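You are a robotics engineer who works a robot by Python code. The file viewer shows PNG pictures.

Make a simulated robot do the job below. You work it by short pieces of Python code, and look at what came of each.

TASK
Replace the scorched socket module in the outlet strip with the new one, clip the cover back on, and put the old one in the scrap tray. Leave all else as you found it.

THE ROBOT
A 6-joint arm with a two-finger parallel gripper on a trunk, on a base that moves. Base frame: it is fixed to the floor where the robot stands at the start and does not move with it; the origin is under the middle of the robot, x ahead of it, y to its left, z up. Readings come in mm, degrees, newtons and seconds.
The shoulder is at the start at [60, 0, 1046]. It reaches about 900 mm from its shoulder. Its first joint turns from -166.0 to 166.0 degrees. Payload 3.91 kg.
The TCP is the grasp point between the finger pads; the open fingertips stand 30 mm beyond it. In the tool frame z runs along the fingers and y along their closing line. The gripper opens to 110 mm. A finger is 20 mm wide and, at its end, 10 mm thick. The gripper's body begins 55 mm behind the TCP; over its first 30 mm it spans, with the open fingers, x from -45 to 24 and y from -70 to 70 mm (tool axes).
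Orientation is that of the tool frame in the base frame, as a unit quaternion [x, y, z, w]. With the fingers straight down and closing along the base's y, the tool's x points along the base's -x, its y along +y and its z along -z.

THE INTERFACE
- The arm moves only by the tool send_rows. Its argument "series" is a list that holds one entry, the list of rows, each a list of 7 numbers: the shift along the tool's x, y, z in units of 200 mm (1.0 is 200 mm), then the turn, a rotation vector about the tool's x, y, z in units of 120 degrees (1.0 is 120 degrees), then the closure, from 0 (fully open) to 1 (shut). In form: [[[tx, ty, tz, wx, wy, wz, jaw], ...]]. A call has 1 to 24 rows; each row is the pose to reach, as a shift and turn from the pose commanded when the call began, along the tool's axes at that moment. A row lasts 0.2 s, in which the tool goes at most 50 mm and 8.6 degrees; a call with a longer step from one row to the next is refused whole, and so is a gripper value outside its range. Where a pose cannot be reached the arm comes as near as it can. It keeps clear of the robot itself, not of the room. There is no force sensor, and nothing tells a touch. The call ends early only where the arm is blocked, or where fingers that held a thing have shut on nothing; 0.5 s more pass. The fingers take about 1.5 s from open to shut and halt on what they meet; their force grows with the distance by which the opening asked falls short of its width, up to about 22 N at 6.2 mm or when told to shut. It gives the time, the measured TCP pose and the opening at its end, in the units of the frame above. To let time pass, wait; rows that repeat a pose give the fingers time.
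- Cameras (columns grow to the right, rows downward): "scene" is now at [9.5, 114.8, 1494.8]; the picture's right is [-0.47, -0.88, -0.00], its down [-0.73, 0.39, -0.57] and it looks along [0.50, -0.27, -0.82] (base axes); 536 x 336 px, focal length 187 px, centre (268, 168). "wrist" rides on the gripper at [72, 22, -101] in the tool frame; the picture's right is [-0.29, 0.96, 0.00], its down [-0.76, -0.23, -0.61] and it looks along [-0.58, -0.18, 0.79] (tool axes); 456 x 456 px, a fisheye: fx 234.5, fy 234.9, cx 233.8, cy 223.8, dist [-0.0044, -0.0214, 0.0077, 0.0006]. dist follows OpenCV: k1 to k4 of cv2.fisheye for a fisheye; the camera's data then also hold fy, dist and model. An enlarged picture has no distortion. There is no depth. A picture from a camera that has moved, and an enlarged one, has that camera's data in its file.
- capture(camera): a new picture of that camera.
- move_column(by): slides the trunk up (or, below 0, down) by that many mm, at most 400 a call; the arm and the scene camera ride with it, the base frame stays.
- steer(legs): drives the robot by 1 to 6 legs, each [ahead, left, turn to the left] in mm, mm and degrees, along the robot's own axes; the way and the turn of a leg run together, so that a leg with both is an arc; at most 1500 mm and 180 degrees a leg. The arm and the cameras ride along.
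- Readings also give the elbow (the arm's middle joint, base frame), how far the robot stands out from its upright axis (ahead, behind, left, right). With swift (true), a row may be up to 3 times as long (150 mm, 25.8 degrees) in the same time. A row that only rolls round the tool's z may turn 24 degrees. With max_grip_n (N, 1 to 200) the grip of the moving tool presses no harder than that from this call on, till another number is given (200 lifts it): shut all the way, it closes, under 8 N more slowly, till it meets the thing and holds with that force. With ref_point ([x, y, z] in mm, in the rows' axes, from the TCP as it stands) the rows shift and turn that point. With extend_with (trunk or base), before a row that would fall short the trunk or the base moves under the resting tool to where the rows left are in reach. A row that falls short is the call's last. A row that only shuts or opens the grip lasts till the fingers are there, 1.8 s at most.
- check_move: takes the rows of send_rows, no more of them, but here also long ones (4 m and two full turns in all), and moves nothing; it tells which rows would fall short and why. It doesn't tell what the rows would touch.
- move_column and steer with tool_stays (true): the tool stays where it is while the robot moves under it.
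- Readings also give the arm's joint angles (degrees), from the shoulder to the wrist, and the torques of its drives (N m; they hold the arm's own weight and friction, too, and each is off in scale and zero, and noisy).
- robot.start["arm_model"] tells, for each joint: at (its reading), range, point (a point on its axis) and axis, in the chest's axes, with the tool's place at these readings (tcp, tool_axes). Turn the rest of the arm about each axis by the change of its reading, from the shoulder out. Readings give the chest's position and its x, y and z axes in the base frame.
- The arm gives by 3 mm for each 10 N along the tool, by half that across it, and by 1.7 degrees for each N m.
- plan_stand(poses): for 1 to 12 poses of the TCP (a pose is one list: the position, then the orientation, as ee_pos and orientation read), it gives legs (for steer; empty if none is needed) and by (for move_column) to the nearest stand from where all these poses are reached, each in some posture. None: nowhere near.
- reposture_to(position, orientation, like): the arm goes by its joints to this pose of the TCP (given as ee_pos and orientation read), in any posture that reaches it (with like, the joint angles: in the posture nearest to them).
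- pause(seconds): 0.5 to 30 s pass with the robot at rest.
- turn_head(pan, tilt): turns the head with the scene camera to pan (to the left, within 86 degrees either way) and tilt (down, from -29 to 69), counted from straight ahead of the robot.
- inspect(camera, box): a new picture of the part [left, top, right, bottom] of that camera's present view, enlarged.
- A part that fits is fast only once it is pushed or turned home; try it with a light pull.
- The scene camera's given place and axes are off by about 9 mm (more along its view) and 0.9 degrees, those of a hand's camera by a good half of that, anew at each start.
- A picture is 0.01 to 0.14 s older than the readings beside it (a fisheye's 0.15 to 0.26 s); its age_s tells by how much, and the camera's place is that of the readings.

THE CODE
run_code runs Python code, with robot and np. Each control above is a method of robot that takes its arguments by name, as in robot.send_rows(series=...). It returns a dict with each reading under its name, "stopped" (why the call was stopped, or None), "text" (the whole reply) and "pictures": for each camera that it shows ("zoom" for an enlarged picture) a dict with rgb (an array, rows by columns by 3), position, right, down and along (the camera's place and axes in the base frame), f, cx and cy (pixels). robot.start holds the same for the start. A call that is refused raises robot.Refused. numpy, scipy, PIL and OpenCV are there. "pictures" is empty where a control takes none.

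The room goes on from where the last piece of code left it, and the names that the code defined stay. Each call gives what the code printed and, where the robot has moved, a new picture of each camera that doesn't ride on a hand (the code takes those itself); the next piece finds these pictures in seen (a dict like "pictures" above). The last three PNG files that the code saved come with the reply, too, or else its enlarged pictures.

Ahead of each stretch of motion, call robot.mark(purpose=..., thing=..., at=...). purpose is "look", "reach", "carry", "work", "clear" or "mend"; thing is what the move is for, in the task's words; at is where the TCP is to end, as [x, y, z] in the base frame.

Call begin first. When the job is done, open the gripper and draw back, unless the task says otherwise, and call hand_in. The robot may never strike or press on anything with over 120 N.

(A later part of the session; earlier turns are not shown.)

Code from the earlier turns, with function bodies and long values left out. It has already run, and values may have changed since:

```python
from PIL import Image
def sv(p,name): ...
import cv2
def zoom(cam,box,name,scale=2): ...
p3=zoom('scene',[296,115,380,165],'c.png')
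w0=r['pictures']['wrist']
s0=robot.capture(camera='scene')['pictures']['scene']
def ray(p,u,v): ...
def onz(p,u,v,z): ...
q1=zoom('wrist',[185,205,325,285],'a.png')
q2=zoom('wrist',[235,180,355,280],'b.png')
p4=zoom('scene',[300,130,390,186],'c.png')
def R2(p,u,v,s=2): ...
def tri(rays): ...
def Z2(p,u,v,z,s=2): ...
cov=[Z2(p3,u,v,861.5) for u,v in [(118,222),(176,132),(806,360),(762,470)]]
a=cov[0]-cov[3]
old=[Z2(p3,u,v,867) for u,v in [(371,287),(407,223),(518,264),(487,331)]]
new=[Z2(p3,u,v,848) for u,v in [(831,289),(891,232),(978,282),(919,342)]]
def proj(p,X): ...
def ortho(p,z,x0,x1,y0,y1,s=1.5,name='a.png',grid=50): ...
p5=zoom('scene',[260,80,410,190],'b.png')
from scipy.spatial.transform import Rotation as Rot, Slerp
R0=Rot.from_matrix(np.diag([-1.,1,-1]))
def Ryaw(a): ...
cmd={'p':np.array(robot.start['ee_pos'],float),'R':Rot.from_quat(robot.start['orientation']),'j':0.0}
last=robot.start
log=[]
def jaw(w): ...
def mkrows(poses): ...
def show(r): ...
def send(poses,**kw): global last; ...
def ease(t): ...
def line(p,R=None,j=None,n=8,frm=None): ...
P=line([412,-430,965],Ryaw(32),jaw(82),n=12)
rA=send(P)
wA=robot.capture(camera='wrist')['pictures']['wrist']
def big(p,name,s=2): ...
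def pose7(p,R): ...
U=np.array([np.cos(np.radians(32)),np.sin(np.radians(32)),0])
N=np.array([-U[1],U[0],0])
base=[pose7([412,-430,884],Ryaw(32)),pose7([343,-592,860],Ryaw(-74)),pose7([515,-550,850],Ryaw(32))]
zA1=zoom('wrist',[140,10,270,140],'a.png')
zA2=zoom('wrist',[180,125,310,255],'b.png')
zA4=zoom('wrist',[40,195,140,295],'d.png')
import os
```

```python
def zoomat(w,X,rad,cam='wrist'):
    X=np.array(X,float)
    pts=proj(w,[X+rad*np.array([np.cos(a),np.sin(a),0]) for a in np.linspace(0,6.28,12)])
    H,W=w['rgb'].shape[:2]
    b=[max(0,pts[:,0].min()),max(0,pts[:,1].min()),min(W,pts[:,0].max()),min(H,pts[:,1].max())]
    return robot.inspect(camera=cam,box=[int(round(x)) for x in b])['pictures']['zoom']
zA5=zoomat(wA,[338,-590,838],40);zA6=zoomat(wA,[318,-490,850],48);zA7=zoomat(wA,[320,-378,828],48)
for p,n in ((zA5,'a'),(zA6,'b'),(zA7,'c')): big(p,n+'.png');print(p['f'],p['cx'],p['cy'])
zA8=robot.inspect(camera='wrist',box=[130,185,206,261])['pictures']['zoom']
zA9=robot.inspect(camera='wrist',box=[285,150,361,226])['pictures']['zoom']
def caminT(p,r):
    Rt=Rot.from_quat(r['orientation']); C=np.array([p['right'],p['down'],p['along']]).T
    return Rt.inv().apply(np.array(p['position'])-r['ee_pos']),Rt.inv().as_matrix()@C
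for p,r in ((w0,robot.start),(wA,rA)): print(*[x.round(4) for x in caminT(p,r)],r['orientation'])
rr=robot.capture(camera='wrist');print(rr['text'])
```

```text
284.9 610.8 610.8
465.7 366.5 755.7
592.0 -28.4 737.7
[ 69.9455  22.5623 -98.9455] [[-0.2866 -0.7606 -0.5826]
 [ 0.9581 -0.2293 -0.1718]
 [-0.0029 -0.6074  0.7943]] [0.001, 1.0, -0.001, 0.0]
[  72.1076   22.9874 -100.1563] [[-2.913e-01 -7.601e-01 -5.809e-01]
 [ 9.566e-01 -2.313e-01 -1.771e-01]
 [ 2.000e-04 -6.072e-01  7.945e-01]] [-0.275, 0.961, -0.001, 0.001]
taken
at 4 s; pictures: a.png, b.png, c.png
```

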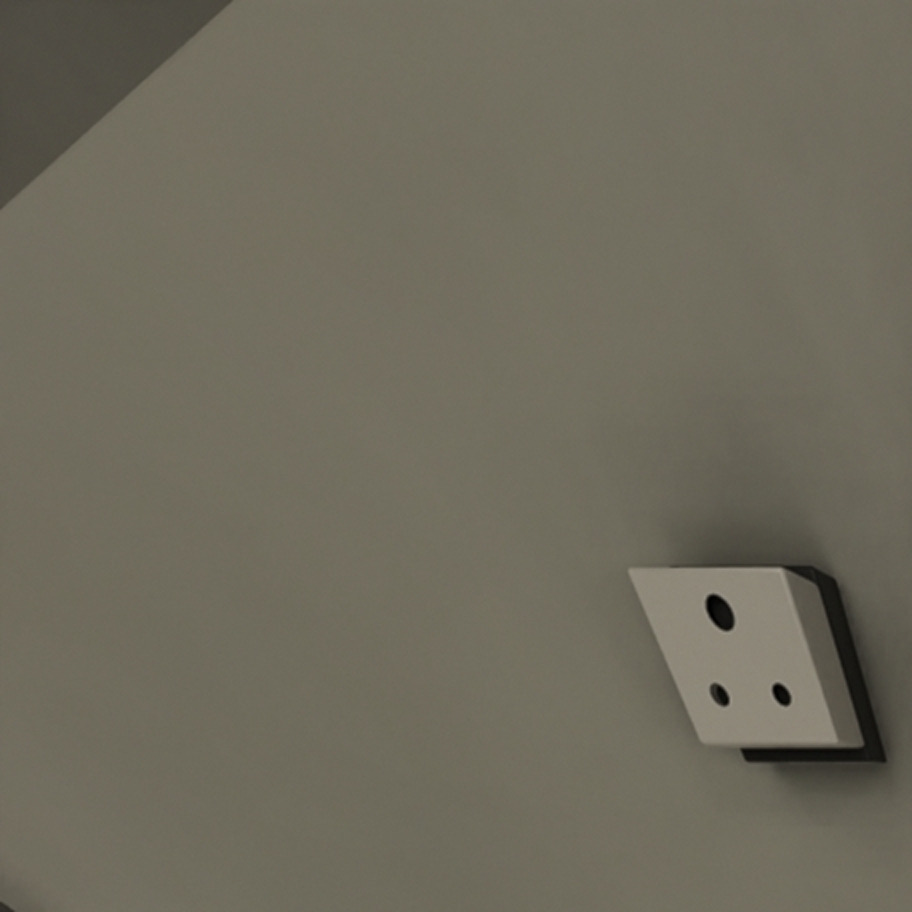

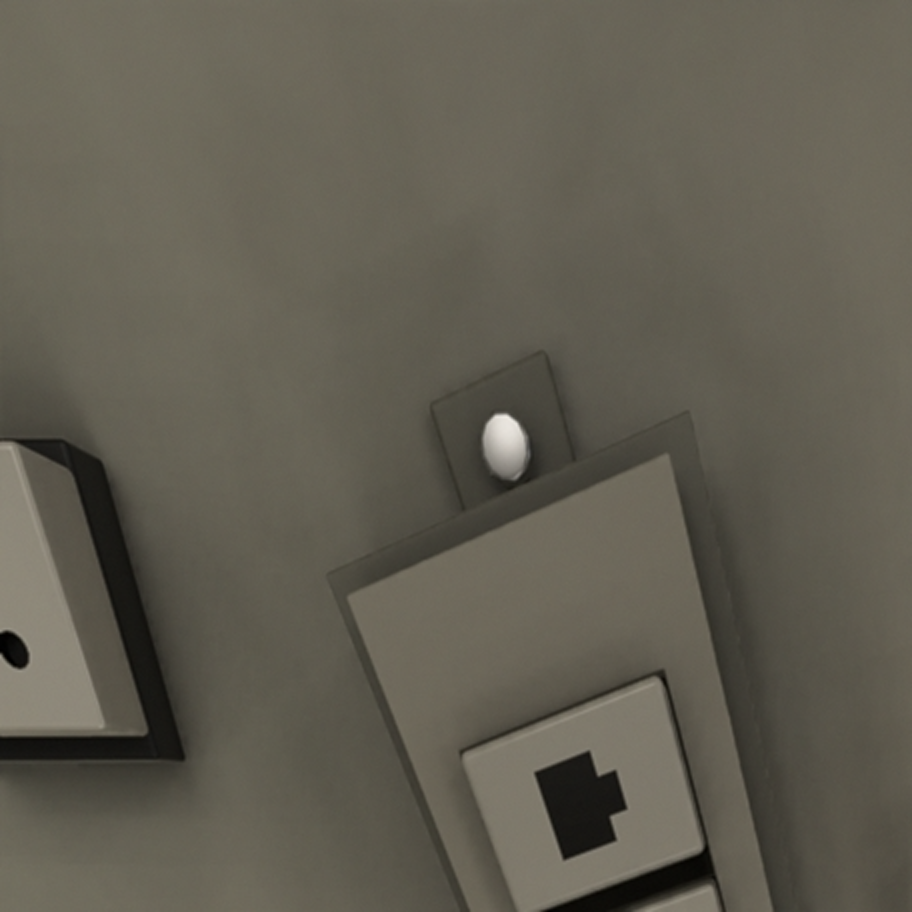

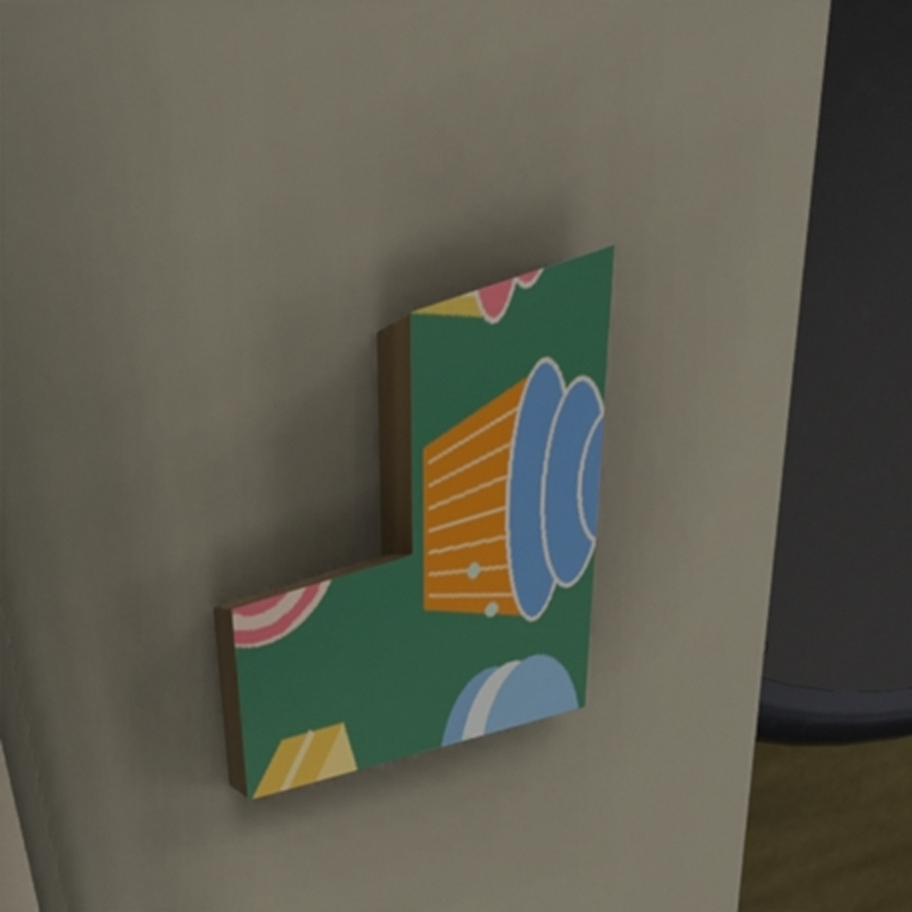

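```python
obs={
'nb':[(q1,167,544),(zA5,720,612),(p4,821,87)],
'ns1':[(q1,225,566),(zA5,781.5,694),(p4,769,76)],
'ns2':[(q1,175,589),(zA5,719.5,694.5),(p4,793,52)],
'tabF':[(q1,436,271),(zA6,545,351)],
'tabB':[(q1,380,320),(zA6,431,405)],
'baseTF':[(q1,563,341),(zA6,689,411)],
'baseTB':[(q1,388,476),(zA6,327,576)],
'covF':[(q1,569,391),(zA6,668,454),(p4,662,246)],
'covB':[(q1,417,509),(zA6,348,597),(p4,703,142)],
'rj1':[(q2,260,650),(zA6,535,772)],
'rj2':[(q2,294,674),(zA6,563,860)],
'rj3':[(q2,292,627),(zA6,590,751)],
'puz1':[(q2,618,506),(zA7,250,798),(p4,366,277)],
'puz2':[(q2,651,379),(zA7,412,554),(p4,413,360)],
'puz3':[(q2,590,311),(zA7,411,312),(p4,485,395)],
'puz3b':[(q2,567,271),(zA7,377,333)],
'puz4b':[(q2,535,407),(zA7,215,608)],
'dot1':[(q2,700,368),(zA7,473.5,570)],
'dot2':[(q2,723,375),(zA7,491,609)],
'ob':[(zA2,295,302),(p4,377,48)],
'os1':[(zA2,388.5,210),(p4,385,84)],
'kb':[(zA2,386,568),(p3,329.5,210)],
'ks1':[(zA2,472,495),(p3,337,249)],
'ks2':[(zA2,499,589),(p3,289,230)],
'covF2':[(zA2,674,788),(p3,118,222)],
'covB2':[(zA2,391,850),(p3,176,132)],
}
PT={}
for k,o in obs.items():
    ww=[R2(*a) for a in o if a[0]['position'][2]<1400]
    if len(ww)>1:
        x,e=tri(ww);PT[k]=x;print(k,x.round(1),e)
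print('base w',np.linalg.norm(PT['baseTF']-PT['baseTB']),'cover w',np.linalg.norm(PT['covF']-PT['covB']))
zc=(PT['covF'][2]+PT['covB'][2])/2
cov=np.array([Z2(zA6,668,454,zc),Z2(zA6,348,597,zc),Z2(zA2,391,850,zc),Z2(zA2,674,788,zc)])
print(cov.round(1),cov.mean(0),[np.linalg.norm(cov[i]-cov[i-1]).round(1) for i in range(4)])
for a in (cov[3]-cov[0],cov[2]-cov[1]): print(np.degrees(np.arctan2(a[1],a[0])))
big(zA8,'a.png');big(zA9,'b.png')
```

```text
nb [ 337.3 -594.9  834.3] [0.8, 0.8]
ns1 [ 351.4 -581.4  834.3] [0.8, 0.8]
ns2 [ 356.3 -599.3  834.6] [0.8, 0.8]
tabF [ 284.9 -497.5  804.5] [0.8, 0.8]
tabB [ 296.8 -517.   804.8] [0.8, 0.8]
baseTF [ 292.  -467.6  838.6] [0.7, 0.7]
baseTB [ 326.7 -524.3  837.5] [0.6, 0.6]
covF [ 299.4 -468.9  849.8] [0.9, 0.9]
covB [ 329.  -517.   850.2] [0.9, 0.9]
rj1 [ 343.6 -482.7  856.3] [0.8, 0.8]
rj2 [ 355.  -476.1  855.9] [0.8, 0.8]
rj3 [ 338.2 -473.7  856. ] [0.7, 0.7]
puz1 [ 355.5 -385.7  821.2] [0.6, 0.6]
puz2 [ 316.4 -374.9  820.5] [1.2, 1.2]
puz3 [ 290.9 -388.6  821.1] [0.6, 0.6]
puz3b [ 291.  -388.6  803.2] [0.8, 0.8]
puz4b [ 330.9 -399.9  804. ] [0.9, 0.9]
dot1 [ 315.7 -363.9  821.2] [0.7, 0.7]
dot2 [ 319.6 -358.5  821.2] [0.8, 0.8]
base w 66.48326492991136 cover w 56.416550296884964
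[[ 299.4 -468.   850. ]
 [ 328.9 -516.1  850. ]
 [ 532.9 -391.2  850. ]
 [ 503.2 -343.4  850. ]] [ 416.10064269 -429.70587859  850.02488569] [np.float64(238.9), np.float64(56.4), np.float64(239.2), np.float64(56.2)]
31.44118419769588
31.49031211153815
at 4 s; pictures: a.png, b.png
```

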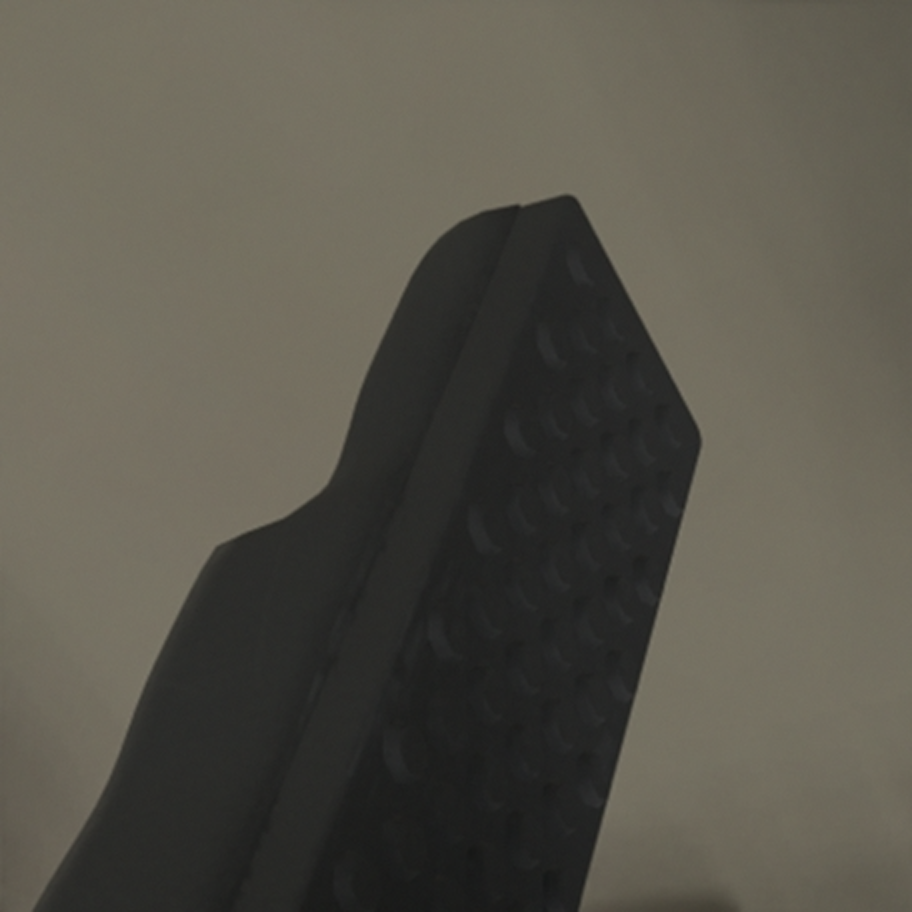

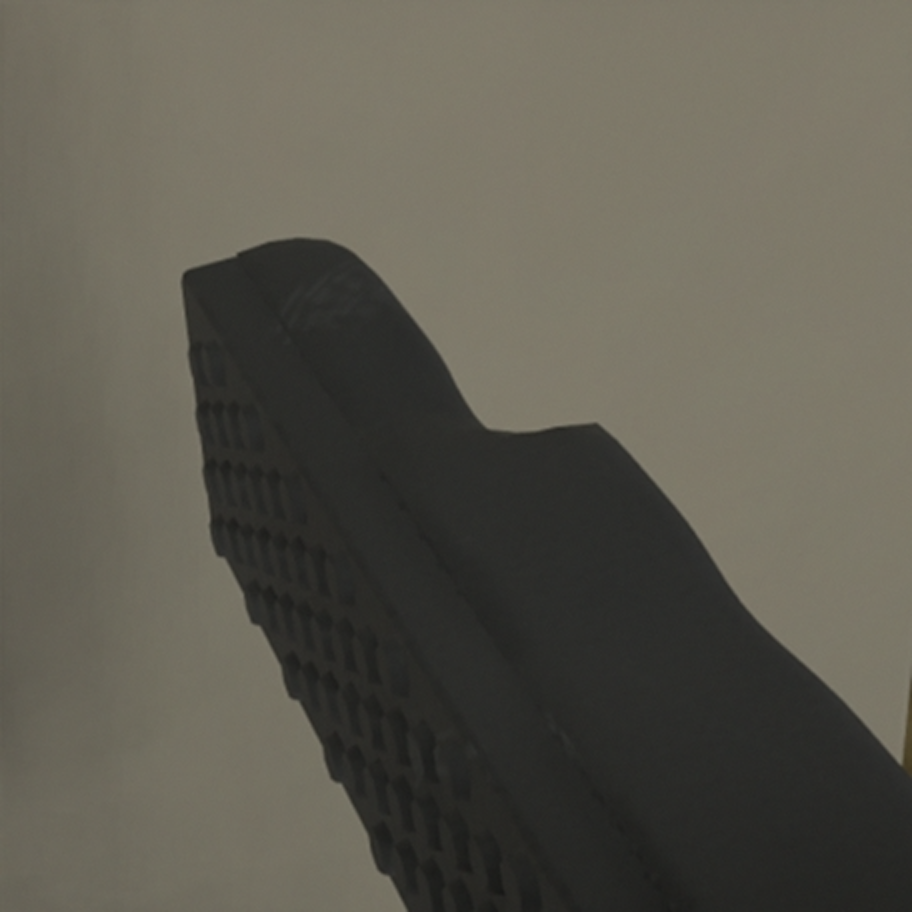

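```python
c0,C0=caminT(w0,robot.start);cA,CA=caminT(wA,rA)
cT=np.array([71.7,22.4,-100.5]);CT=Rot.from_matrix((C0+CA)/2).as_matrix()
def rayT(p,u,v,s=2):
    o,d=R2(p,u,v,s);C=np.array([p['right'],p['down'],p['along']]).T
    return cT,CT@(C.T@d)
def onT(p,u,v,z,s=2):
    o,d=rayT(p,u,v,s);return o+d*(z-o[2])/d[2]
for z in (26,30,34): print(z,[onT(*a,z).round(1) for a in [(zA8,574,193),(zA8,703,438),(zA9,182,271),(q2,638,142)]])
robot.mark(purpose='reach',thing='cover of the outlet strip (stand from which the scrap tray is in reach too)',at=[412,-430,965])
rB=robot.steer(legs=[[204,77,-58]],tool_stays=True);print(rB['text'])
wB=robot.capture(camera='wrist')['pictures']['wrist']; print({k:v for k,v in wB.items() if k!='rgb'})
big(wB,'a.png')
```

```text
26 [array([  8.9, -35.2,  26. ]), array([ -9.7, -35.3,  26. ]), array([ 9. , 45.7, 26. ]), array([-9. , 58.6, 26. ])]
30 [array([  6.9, -37. ,  30. ]), array([-12.2, -37.1,  30. ]), array([ 7.1, 46.5, 30. ]), array([-11.6,  59.8,  30. ])]
34 [array([  4.9, -38.9,  34. ]), array([-14.8, -38.9,  34. ]), array([ 5.1, 47.2, 34. ]), array([-14.1,  60.9,  34. ])]
time: 11.9
ee_pos: [420.7, -427.2, 966.2]
orientation: [-0.281, 0.96, 0.001, 0.002]
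width: 83.0
joint angles: [5.8, 25.3, 0.0, 99.4, 0.3, 55.3, -95.9]
joint torques: [-0.99, -7.58, -0.54, -4.08, -0.23, 0.17, 0.1]
elbow: [299.2, -194.6, 1388.6]
trunk travel left (down, up): [-486.0, 104.0]
robot x, y, heading: [211.3, -27.4, -57.2]
stands out: [503.0, 296.0, 296.0, 296.0]
chest position: [211.2, -31.2, 1045.8]
chest axes: [[0.5412, -0.8409, -0.0009], [0.8409, 0.5412, -0.0003], [0.0007, -0.0006, 1.0]]
head pan, tilt: [-28.0, 55.4]
{'position': array([ 348.6, -446.6, 1064.9]), 'right': array([-2.722e-01,  9.622e-01,  5.000e-04]), 'down': array([0.7613, 0.2152, 0.6116]), 'along': array([ 0.5885,  0.1669, -0.7912]), 'f': 234.5, 'cx': 233.8, 'cy': 223.8, 'fy': 234.9, 'dist': array([-0.0044, -0.0214,  0.0077,  0.0006]), 'model': 'fisheye', 'age_s': 0.212}
at 12 s; pictures: scene, a.png
```

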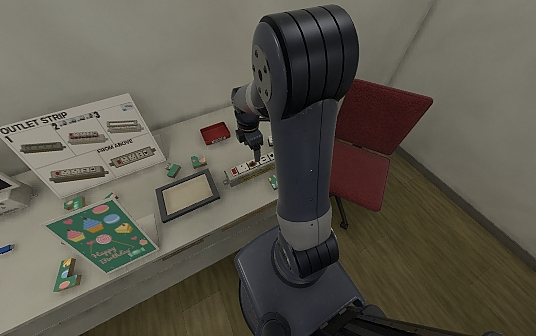

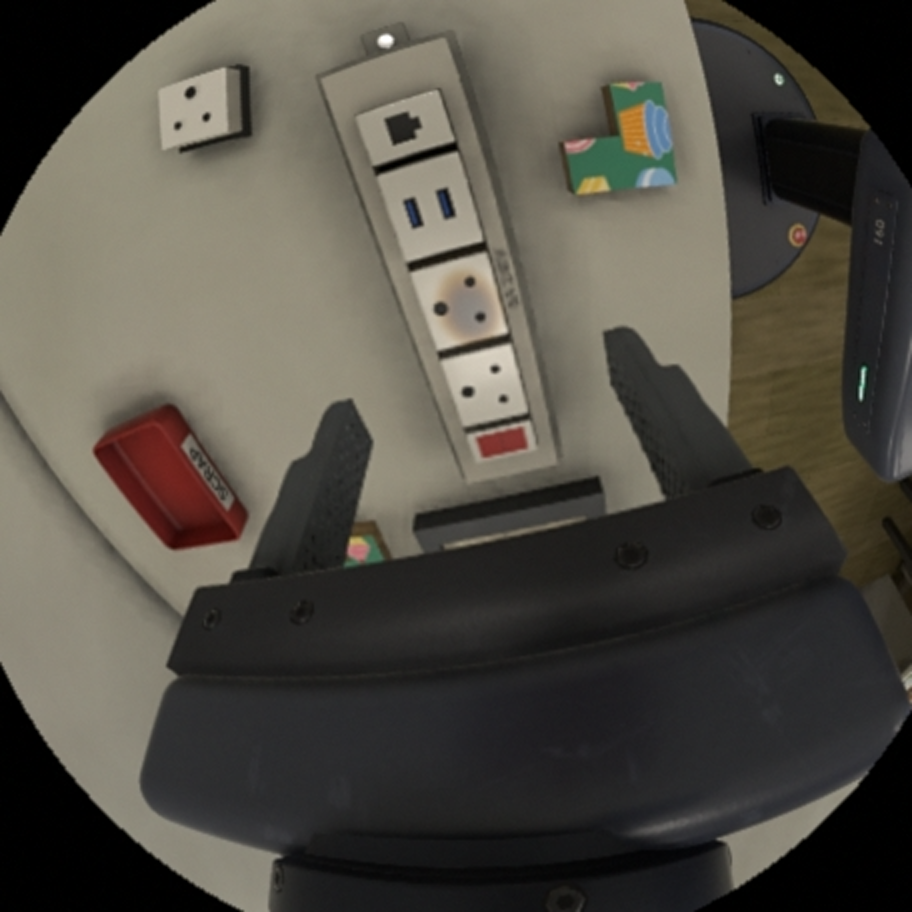

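```python
sB=seen['scene'];print({k:v for k,v in sB.items() if k!='rgb'})
pB1=zoom('scene',[205,135,295,191],'a.png')
zB1=zoomat(wB,[320,-490,850],48);zB2=robot.inspect(camera='wrist',box=[180,120,310,250])['pictures']['zoom']
big(zB1,'b.png');big(zB2,'c.png')
```

```text
{'position': array([ 313.8,   22.5, 1494.7]), 'right': array([-9.965e-01, -8.360e-02,  7.000e-04]), 'down': array([-0.0693,  0.8206, -0.5673]), 'along': array([ 0.0469, -0.5653, -0.8235]), 'f': 186.8, 'cx': 268.0, 'cy': 168.0, 'age_s': 0.101}
a.png 5.95 times; it has an f, cx and cy of its own {'position': array([ 313.8,   22.5, 1494.7]), 'right': array([-9.965e-01, -8.360e-02,  7.000e-04]), 'down': array([-0.0693,  0.8206, -0.5673]), 'along': array([ 0.0469, -0.5653, -0.8235]), 'f': 1112.2, 'cx': 375.2, 'cy': 197.8, 'age_s': 0.101}
at 12 s; pictures: a.png, b.png, c.png
```

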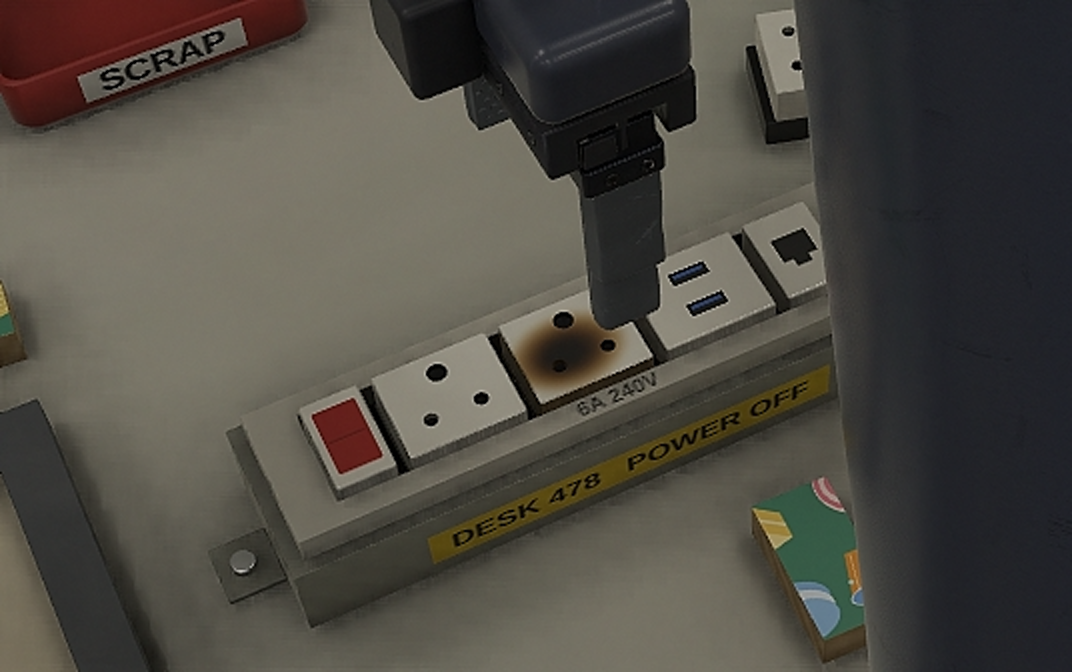

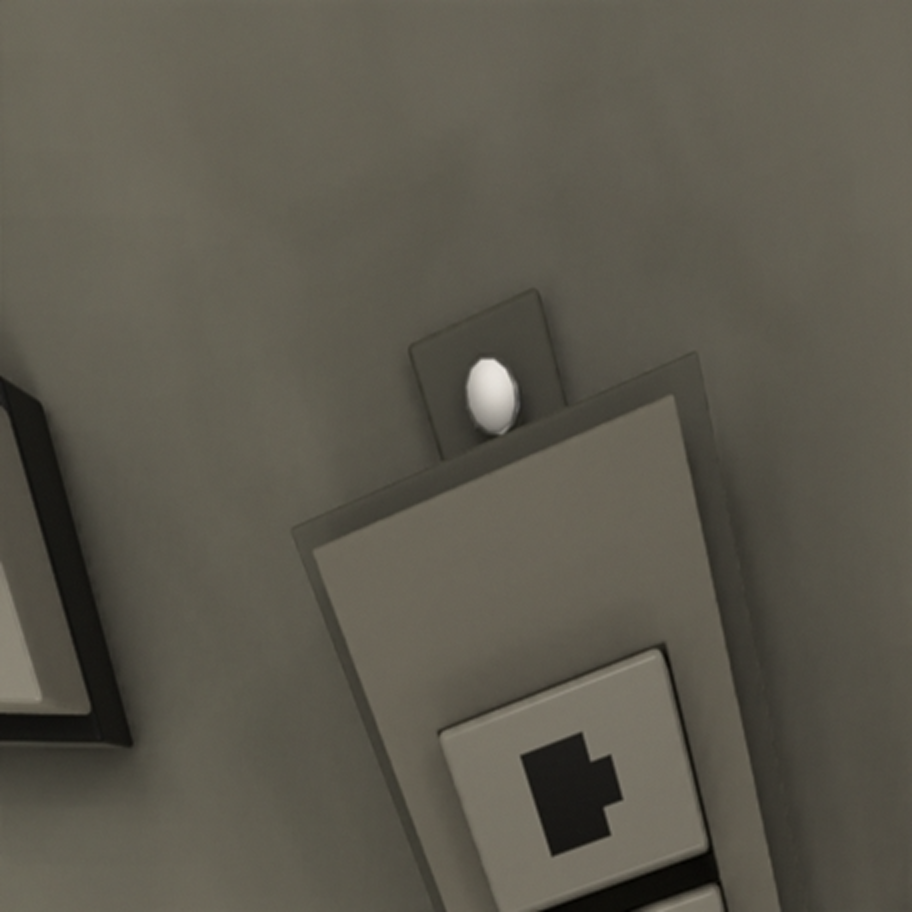

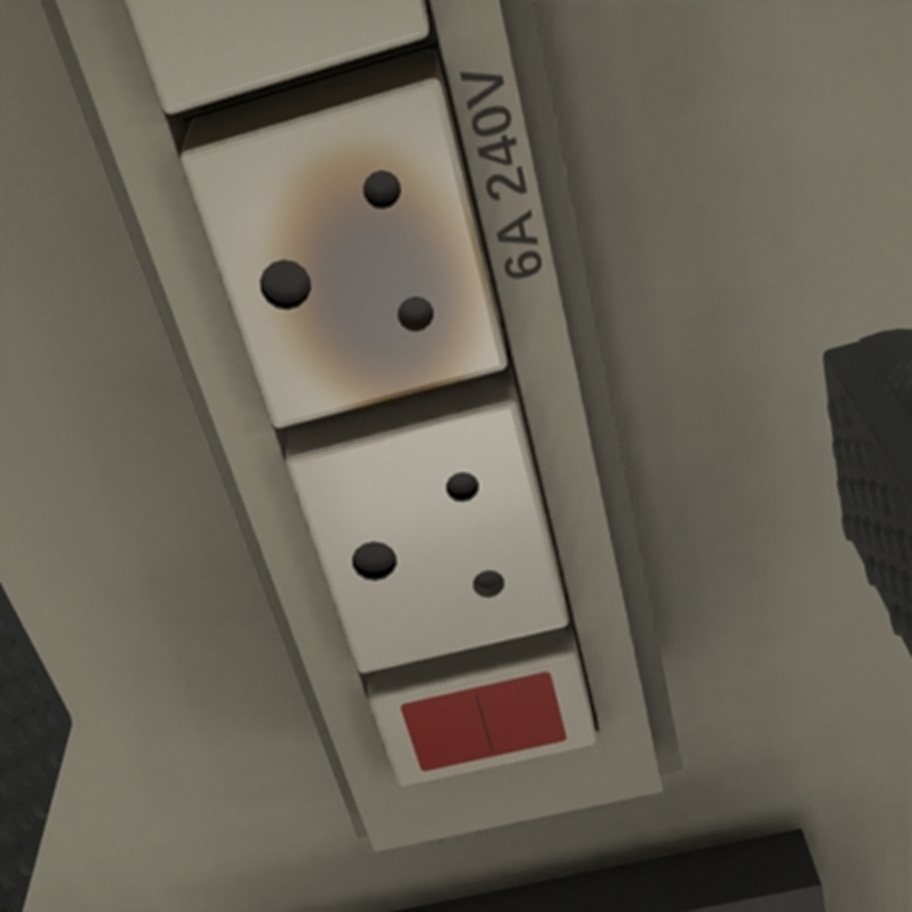

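```python
pB2=zoom('scene',[60,100,150,156],'a.png')
pB3=zoom('scene',[80,135,170,191],'b.png')
pB4=zoom('scene',[175,110,265,166],'c.png')
```

```text
a.png 5.95 times; it has an f, cx and cy of its own {'position': array([ 313.8,   22.5, 1494.7]), 'right': array([-9.965e-01, -8.360e-02,  7.000e-04]), 'down': array([-0.0693,  0.8206, -0.5673]), 'along': array([ 0.0469, -0.5653, -0.8235]), 'f': 1112.2, 'cx': 1238.8, 'cy': 406.2, 'age_s': 0.101}
b.png 5.95 times; it has an f, cx and cy of its own {'position': array([ 313.8,   22.5, 1494.7]), 'right': array([-9.965e-01, -8.360e-02,  7.000e-04]), 'down': array([-0.0693,  0.8206, -0.5673]), 'along': array([ 0.0469, -0.5653, -0.8235]), 'f': 1112.2, 'cx': 1119.6, 'cy': 197.8, 'age_s': 0.101}
c.png 5.95 times; it has an f, cx and cy of its own {'position': array([ 313.8,   22.5, 1494.7]), 'right': array([-9.965e-01, -8.360e-02,  7.000e-04]), 'down': array([-0.0693,  0.8206, -0.5673]), 'along': array([ 0.0469, -0.5653, -0.8235]), 'f': 1112.2, 'cx': 553.9, 'cy': 346.7, 'age_s': 0.101}
at 12 s; pictures: a.png, b.png, c.png
```

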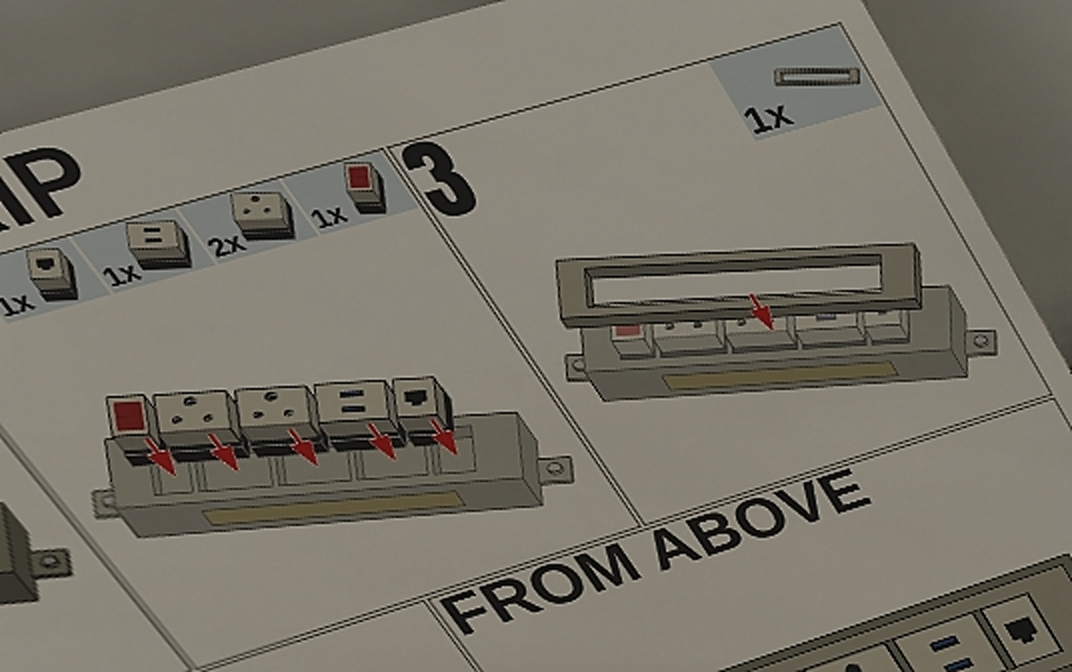

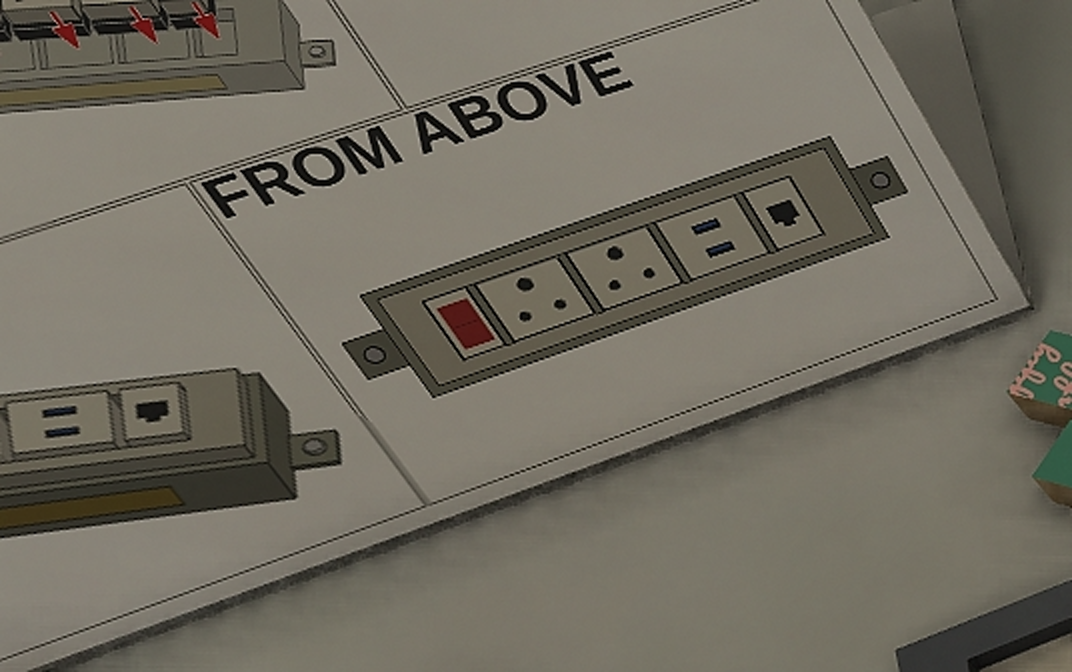

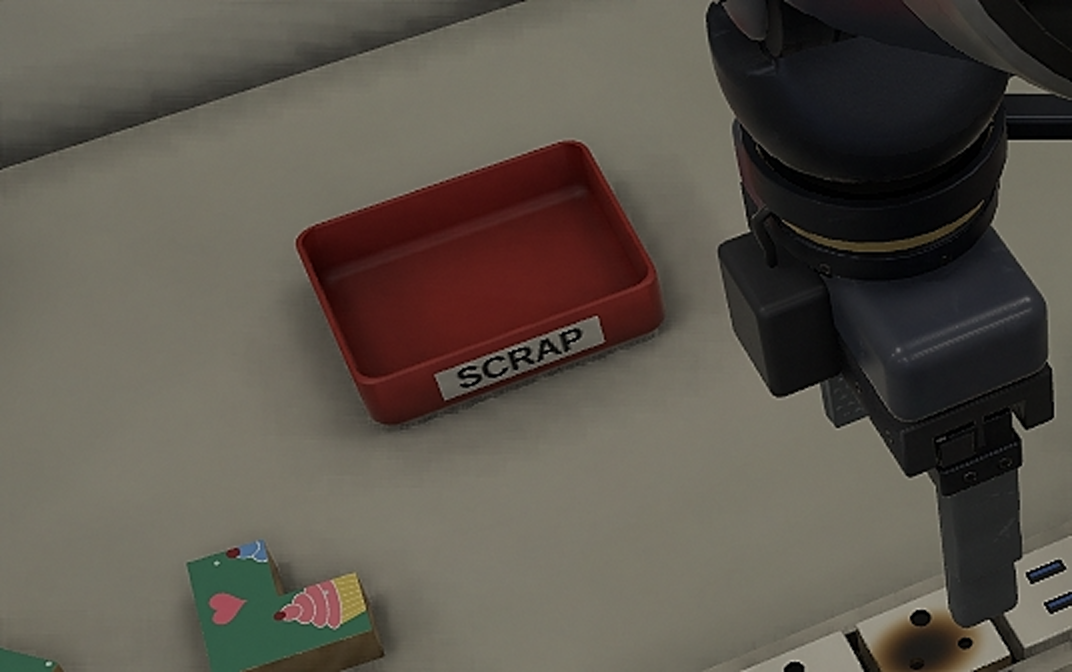

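```python
from scipy.optimize import least_squares
def add(k,*o): obs.setdefault(k,[]).extend(o)
add('tabF',(zB1,537,289));add('tabB',(zB1,409,347));add('baseTF',(zB1,697,351));add('baseTB',(zB1,291,529));add('covF',(zB1,673,394));add('covB',(zB1,313,549))
add('rj1',(zB1,520,756));add('rj2',(zB1,552,857));add('rj3',(zB1,583,732))
add('ob',(zB2,285.5,284),(pB1,563,320));add('os1',(zB2,381.5,189),(pB1,608,345));add('os2',(zA2,423,329),(zB2,415.5,313.5),(pB1,559.5,365.5))
add('kb',(zB2,374.5,560.5),(pB1,437,372));add('ks1',(zB2,462.5,486.5),(pB1,481.5,398));add('ks2',(zB2,488.5,583),(pB1,431,419.5))
add('covF2',(zB2,662,790),(pB1,301,545));add('covB2',(zB2,376,852),(pB1,241,414))
add('baseTF2',(zA2,694,764),(zB2,682,768),(pB1,292,575));add('baseTB2',(zA2,373,835),(zB2,358,838),(pB1,226,432),(p3,163,143))
add('puz1',(pB1,751,506));add('ns1',(pB1,796,65));add('ns2',(pB1,788,31))
add('lab1',(zA4,599,327),(pB4,599,316),(p5,539,177));add('lab2',(zA4,632,290),(pB4,605,343),(p5,535,193));add('lab3',(zA4,766,509),(pB4,435,372),(p5,465,152));add('lab4',(zA4,788,469),(pB4,445,400),(p5,462,168))
add('baseBF2',(pB1,312,627),(p3,83,313));add('baseBF',(q1,545,265),(p4,630,336))
def key(p): return tuple(np.round(p['position'],1))+tuple(np.round(p['along'],4))
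def Cm(p): return Rot.from_matrix(np.array([p['right'],p['down'],p['along']]).T)
def dc(p,u,v,s=2):
    u,v=(u+0.5)/s-0.5,(v+0.5)/s-0.5
    d=np.array([(u+0.5-p['cx'])/p['f'],(v+0.5-p['cy'])/p['f'],1]);return d/np.linalg.norm(d)
ST={key(w0):(w0,robot.start),key(wA):(wA,rA),key(wB):(wB,rB)}
SC={key(s0):s0,key(sB):sB}
tips=[(zA8,574,193,1,-1,82.5),(zA8,703,438,-1,-1,82.5),(zA9,182,271,1,1,82.5),(q2,638,142,-1,1,110)]
levels=[['covF','covB','covF2','covB2'],['baseTF','baseTB','baseTF2','baseTB2'],['nb','ns1','ns2'],['rj1','rj2','rj3','ob','os1','os2','kb','ks1','ks2'],['puz1','puz2','puz3','dot1','dot2'],['puz3b','puz4b','baseBF','baseBF2'],['lab1','lab3'],['lab2','lab4']]
RCT=Rot.from_matrix(CT)
def BA(verbose=True):
    global PT,MT,TP,MS
    names=[k for k in obs if len({key(a[0]) for a in obs[k]})>1];sk=list(ST);ck=list(SC)
    X0=np.array([PT[k] if k in PT else tri([R2(*a) for a in obs[k]])[0] for k in names])
    O=[(names.index(k),(sk+ck).index(key(a[0])),dc(*a),1.0/(2*a[0]['f'])) for k in names for a in obs[k]]
    oi=np.array([o[0] for o in O]);oc=np.array([o[1] for o in O]);od=np.array([o[2] for o in O]);osg=np.array([o[3] for o in O])
    def unpack(x):
        mw,ms,nom=x[:6],x[6:12],x[12:18];a=x[18];i=19
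        tp=x[i:i+6*len(sk)].reshape(-1,6);i+=6*len(sk);cp=x[i:i+6*len(ck)].reshape(-1,6);i+=6*len(ck)
        return mw,ms,nom,a,tp,cp,X0+x[i:].reshape(-1,3)
    rv=lambda v:Rot.from_rotvec(np.radians(v))
    def f(x,out=False):
        mw,ms,nom,a,tp,cp,X=unpack(x);res=[mw[:3]/3,mw[3:]/0.35,ms[:3]/np.array([5,5,9]),ms[3:]/0.6,(cT+nom[:3]-[72,22,-101])/0.3,nom[3:]/0.3,[(a-9.6)/0.4]]
        c=cT+mw[:3];Rc=rv(mw[3:])*RCT;cn=cT+nom[:3];Rn=rv(nom[3:])*RCT
        cams=[];tps={}
        for k,t in zip(sk,tp):
            w,r=ST[k];p=np.array(r['ee_pos'])+t[:3];R=rv(t[3:])*Rot.from_quat(r['orientation']);tps[k]=(p,R)
            res+=[t[:3]/0.7,t[3:]/0.13,(p+R.apply(cn)-w['position'])/0.7,np.degrees((R*Rn*Cm(w).inv()).as_rotvec())/0.13]
            cams.append((p+R.apply(c),(R*Rc).as_matrix()))
        for k,t in zip(ck,cp):
            s=SC[k];R=rv(t[3:])*Cm(s);res+=[t[:3]/0.8,t[3:]/0.13]
            cams.append((np.array(s['position'])+t[:3]+R.apply(ms[:3]),(R*rv(ms[3:])).as_matrix()))
        co=np.array([c_[0] for c_ in cams])[oc];cr=np.array([c_[1] for c_ in cams])[oc]
        d=np.einsum('nji,nj->ni',cr,X[oi]-co);d/=np.linalg.norm(d,axis=1)[:,None]
        e=(d-od)/osg[:,None]
        for p,u,v,sx,sy,w in tips:
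            d=Rc.inv().apply(np.array([sx*a,sy*w/2,30])-c);L=np.linalg.norm(d);res.append((d-dc(p,u,v)*L)/0.4)
        for g in levels:
            z=X[[names.index(k) for k in g if k in names],2];res.append((z-z.mean())/0.3)
        if out: return (c,Rc),tps,e,dict(zip(sk+ck,cams))
        return np.concatenate([np.ravel(r) for r in res]+[e.ravel()])
    n=19+6*len(sk)+6*len(ck)+3*len(names)
    s=least_squares(f,np.zeros(n),loss='soft_l1',f_scale=2,max_nfev=60)
    mw,ms,nom,a,tp,cp,X=unpack(s.x);MT,TP,e,MS=f(s.x,True);PT=dict(zip(names,X))
    sd=np.sqrt(np.diag(np.linalg.inv(s.jac.T@s.jac)))
    print('cost',s.cost,'mw',mw.round(2),sd[:6].round(2),'ms',ms.round(2),'a',a,'rms',e.std());print(tp.round(2),cp.round(2))
    if verbose:
        for i,k in enumerate(names): print(k,X[i].round(1),np.linalg.norm(e[oi==i],axis=1).round(1),sd[n-3*len(names)+3*i:][:3].round(1))
BA()
cov=np.array([PT[k] for k in ['covF','covB','covB2','covF2']]);print(cov.mean(0),[np.linalg.norm(cov[i]-cov[i-1]).round(1) for i in range(4)])
for a in (cov[3]-cov[0],cov[2]-cov[1]): print(np.degrees(np.arctan2(a[1],a[0])))
def rpy(R): return (R*R0.inv()).as_euler('xyz',degrees=True).round(2)
for k,(p,R) in TP.items(): print(p.round(1),rpy(R))
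```

```text
cost 63.33009187833812 mw [ 1.92 -5.16  0.82 -0.09  0.07 -0.14] [0.46 0.47 0.63 0.15 0.12 0.14] ms [-6.47 -1.26  2.1  -0.39 -0.19  0.67] a 9.456155085431293 rms 0.5317356372102582
[[ 0.66  0.33 -0.53  0.06 -0.01  0.08]
 [ 0.65 -0.41 -0.67 -0.12 -0.08 -0.11]
 [-0.77  1.16 -0.53 -0.01  0.02  0.06]] [[ 0.15 -0.45 -0.43 -0.04 -0.03 -0.  ]
 [ 0.45  0.34  0.44  0.06 -0.04 -0.01]]
nb [ 339.7 -602.2  828.9] [0.3 0.4 0.5] [0.9 0.8 1.2]
ns1 [ 354.3 -588.6  828.8] [0.3 0.7 0.4 1.3] [0.9 0.8 1.2]
ns2 [ 359.3 -606.7  828.9] [0.3 0.3 0.1 0.1] [0.9 0.8 1.2]
tabF [ 286.1 -503.2  798.5] [0.2 0.5 0.2] [0.7 0.6 1.2]
tabB [ 298.3 -523.1  798.8] [0.  0.3 0.3] [0.7 0.7 1.2]
baseTF [ 293.3 -472.9  832.9] [0.7 0.7 0.1] [0.7 0.6 1.1]
baseTB [ 328.7 -530.4  832.6] [1.4 0.8 0.1] [0.7 0.6 1.1]
covF [ 300.8 -474.1  844.7] [0.5 0.2 1.5 0.1] [0.6 0.5 1. ]
covB [ 331.1 -523.   845.1] [0.3 0.2 2.2 0.7] [0.7 0.6 1. ]
rj1 [ 346.  -488.1  850.9] [0.3 0.7 0.6] [0.7 0.5 1. ]
rj2 [ 357.6 -481.2  850.8] [0.6 0.4 0.8] [0.7 0.5 1. ]
rj3 [ 340.4 -478.9  850.8] [0.4 0.5 0.1] [0.7 0.5 1. ]
puz1 [ 357.8 -389.2  815.2] [0.6 0.2 1.1 0.7] [0.7 0.6 1.1]
puz2 [ 317.6 -378.4  815.1] [1.6 2.1 1.9] [0.7 0.6 1.1]
puz3 [ 291.8 -392.2  815.1] [0.9 0.9 1.1] [0.6 0.6 1.1]
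puz3b [ 292.  -392.3  797.4] [0.7 0.5] [0.7 0.6 1.2]
puz4b [ 332.8 -403.7  797.6] [0.7 0.5] [0.7 0.6 1.2]
dot1 [ 317.1 -367.   815.2] [0.2 0.1] [0.7 0.6 1.1]
dot2 [ 321.1 -361.5  815.2] [0.4 0.4] [0.7 0.6 1.1]
ob [ 428.9 -440.7  850.8] [0.3 0.2 0.2 0.4] [0.8 0.6 1. ]
os1 [ 411.8 -430.9  850.8] [0.2 0.5 0.3 0.4] [0.8 0.5 1. ]
kb [ 470.6 -415.   850.9] [0.3 0.9 0.2 0.1] [0.9 0.6 1. ]
ks1 [ 453.4 -405.2  850.9] [0.3 0.1 0.4 0.2] [0.9 0.6 1. ]
ks2 [ 469.6 -395.3  850.9] [0.2 1.  0.3 0.7] [0.9 0.6 1. ]
covF2 [ 508.1 -346.4  844.8] [0.6 1.8 0.4 3.8] [1.  0.8 1.1]
covB2 [ 538.2 -395.2  845.1] [0.3 2.  0.2 3. ] [1.1 0.7 1.1]
os2 [ 428.  -420.9  850.8] [0.1 0.1 0.5] [0.8 0.6 1.1]
baseTF2 [ 510.4 -339.3  832.9] [0.5 0.7 3.1] [1.1 0.8 1.1]
baseTB2 [ 546.2 -396.6  832.6] [0.5 0.3 0.8 1.2] [1.2 0.8 1.1]
lab1 [ 585.6 -605.7  822.1] [0.4 0.7 0.1] [1.6 1.1 1.5]
lab2 [ 586.3 -606.   805.7] [0.6 0.8 2. ] [1.6 1.1 1.6]
lab3 [ 645.4 -569.2  822.2] [1.2 1.7 0.6] [1.7 1.1 1.5]
lab4 [ 645.6 -569.5  805.8] [0.3 0.4 1.1] [1.8 1.1 1.5]
baseBF2 [ 510.2 -339.4  797.6] [0.4 0.5] [1.1 0.9 1.2]
baseBF [ 293.5 -473.   797.7] [0.5 0.7] [0.7 0.7 1.2]
[ 419.56291381 -434.65072879  844.9046671 ] [np.float64(243.4), np.float64(57.5), np.float64(243.3), np.float64(57.3)]
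31.636176082081107
31.684809952221773
[ 120.3 -487.5 1032.2] [-0.05 -0.01 -0.03]
[ 412.  -428.6  965.4] [-0.28 -0.08 31.83]
[ 419.9 -426.   965.7] [ 0.04 -0.23 32.69]
at 12 s; pictures: none, as the robot has not moved
```

```python
YAW=31.66;U=np.array([np.cos(np.radians(YAW)),np.sin(np.radians(YAW)),0]);N=np.array([-U[1],U[0],0]);Zv=np.array([0,0,1.])
S0=np.array([419.6,-434.7,0]);ZT,ZB,ZC,ZM=797.6,832.7,844.9,850.8
def W(u,n,z): return S0+u*U+n*N+z*Zv
def S(X): X=np.array(X)-S0;return np.stack([X@U,X@N,X[...,2]],-1)
def fix(p,tp):
    c,Rc=MT;C=(tp[1]*Rc).as_matrix();q=dict(p);q.update(position=tp[0]+tp[1].apply(c),right=C[:,0],down=C[:,1],along=C[:,2],cx=p['cx']-0.5,cy=p['cy']-0.5);return q
def orthoS(p,z,u0,u1,n0,n1,s=10):
    us=u0+(np.arange(int(round((u1-u0)*s)))+0.5)/s;ns=n1-(np.arange(int(round((n1-n0)*s)))+0.5)/s
    A,B=np.meshgrid(us,ns);X=S0+A.reshape(-1,1)*U+B.reshape(-1,1)*N+z*Zv
    uv=proj(p,X).astype(np.float32);H,Wd=p['rgb'].shape[:2]
    ok=((uv[:,0]>0)&(uv[:,0]<Wd-1)&(uv[:,1]>0)&(uv[:,1]<H-1)).reshape(A.shape)
    return cv2.remap(p['rgb'],uv[:,0].reshape(A.shape),uv[:,1].reshape(A.shape),cv2.INTER_CUBIC),A,B,ok
def blob(p,u,n,z,hu,hn):
    im,A,B,ok=orthoS(p,z,u-hu,u+hu,n-hn,n+hn)
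    if not ok.all(): return None
    g=im[...,1].astype(float);th=(np.percentile(g,3)+np.percentile(g,85))/2
    m=(g<th).astype(np.uint8);cs,_=cv2.findContours(m,cv2.RETR_EXTERNAL,cv2.CHAIN_APPROX_NONE)
    cs=[c for c in cs if c[:,0,0].min()>0 and c[:,0,1].min()>0 and c[:,0,0].max()<m.shape[1]-1 and c[:,0,1].max()<m.shape[0]-1]
    if not cs: return None
    c=max(cs,key=cv2.contourArea);mm=np.zeros_like(m);cv2.drawContours(mm,[c],-1,1,-1);mm=mm>0
    return A[mm].mean(),B[mm].mean(),mm.sum()/100
FE={k:(*S(PT[k])[:2],6,6) for k in ['ob','os1','os2','kb','ks1','ks2']}
FE.update(rj=(-85,0,11,12),usb1=(-45,7.5,11,6),usb2=(-45,-7.5,11,6),red=(89,0,11.3,17))
FP={}
for nm,ps,w in (('A',[zA1,zA2,zA6],wA),('B',[zB1,zB2,zoomat(wB,W(-45,0,ZM),35)],wB)):
    for k,(u,n,hu,hn) in FE.items():
        for p in ps:
            b=blob(fix(p,TP[key(w)]),u,n,ZM,hu,hn)
            if b: FP.setdefault(k,[]).append(b)
for k in FP: print(k,np.round(FP[k],2).tolist());FP[k]=np.mean(FP[k],0)
cmd['p'],cmd['R']=TP[key(wB)]
Gc=W(0,0,865.2)
robot.mark(purpose='reach',thing='cover of the outlet strip',at=Gc.round(1).tolist())
rC=send(line(Gc,Ryaw(YAW),jaw(76),n=8))
wC=robot.capture(camera='wrist')['pictures']['wrist'];big(wC,'a.png')
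pC=zoom('scene',[205,135,295,191],'b.png')
```

```text
ob [[4.93, -10.0, 43.43], [4.91, -10.06, 43.54]]
os1 [[-4.55, 7.31, 22.34], [-4.54, 7.23, 22.31]]
os2 [[14.42, 7.31, 21.72], [14.42, 7.24, 21.68]]
kb [[53.92, -10.08, 41.12], [53.86, -10.15, 41.43]]
ks1 [[44.41, 7.33, 20.76], [44.39, 7.23, 20.84]]
ks2 [[63.36, 7.34, 21.46], [63.35, 7.23, 21.45]]
rj [[-84.06, -0.7, 164.86], [-84.07, -0.76, 165.55], [-83.92, -0.76, 165.82]]
usb1 [[-44.1, 7.25, 75.22], [-44.07, 7.1, 77.01]]
usb2 [[-44.1, -7.94, 75.21], [-44.08, -8.01, 77.25]]
red [[91.8, -0.01, 437.49], [91.74, -0.1, 437.37]]
t 14.0 pos [419.8, -435.1, 865.3] rpy [-1.100e-01  3.000e-02  3.169e+01] w 76.9 stop None | err [ 0.2 -0.4  0.1]
   q [6.2, 38.4, 0.0, 101.9, 0.0, 39.5, -95.2] tau [-1.62, -8.53, -0.36, -2.65, -0.21, 0.05, 0.14] chest [211.0, -31.0, 1045.8]
b.png 5.95 times; it has an f, cx and cy of its own {'position': array([ 313.6,   22.8, 1494.7]), 'right': array([-9.965e-01, -8.380e-02,  6.000e-04]), 'down': array([-0.0694,  0.8205, -0.5674]), 'along': array([ 0.0471, -0.5654, -0.8235]), 'f': 1112.2, 'cx': 375.2, 'cy': 197.8, 'age_s': 0.091}
at 14 s; pictures: scene, a.png, b.png
```

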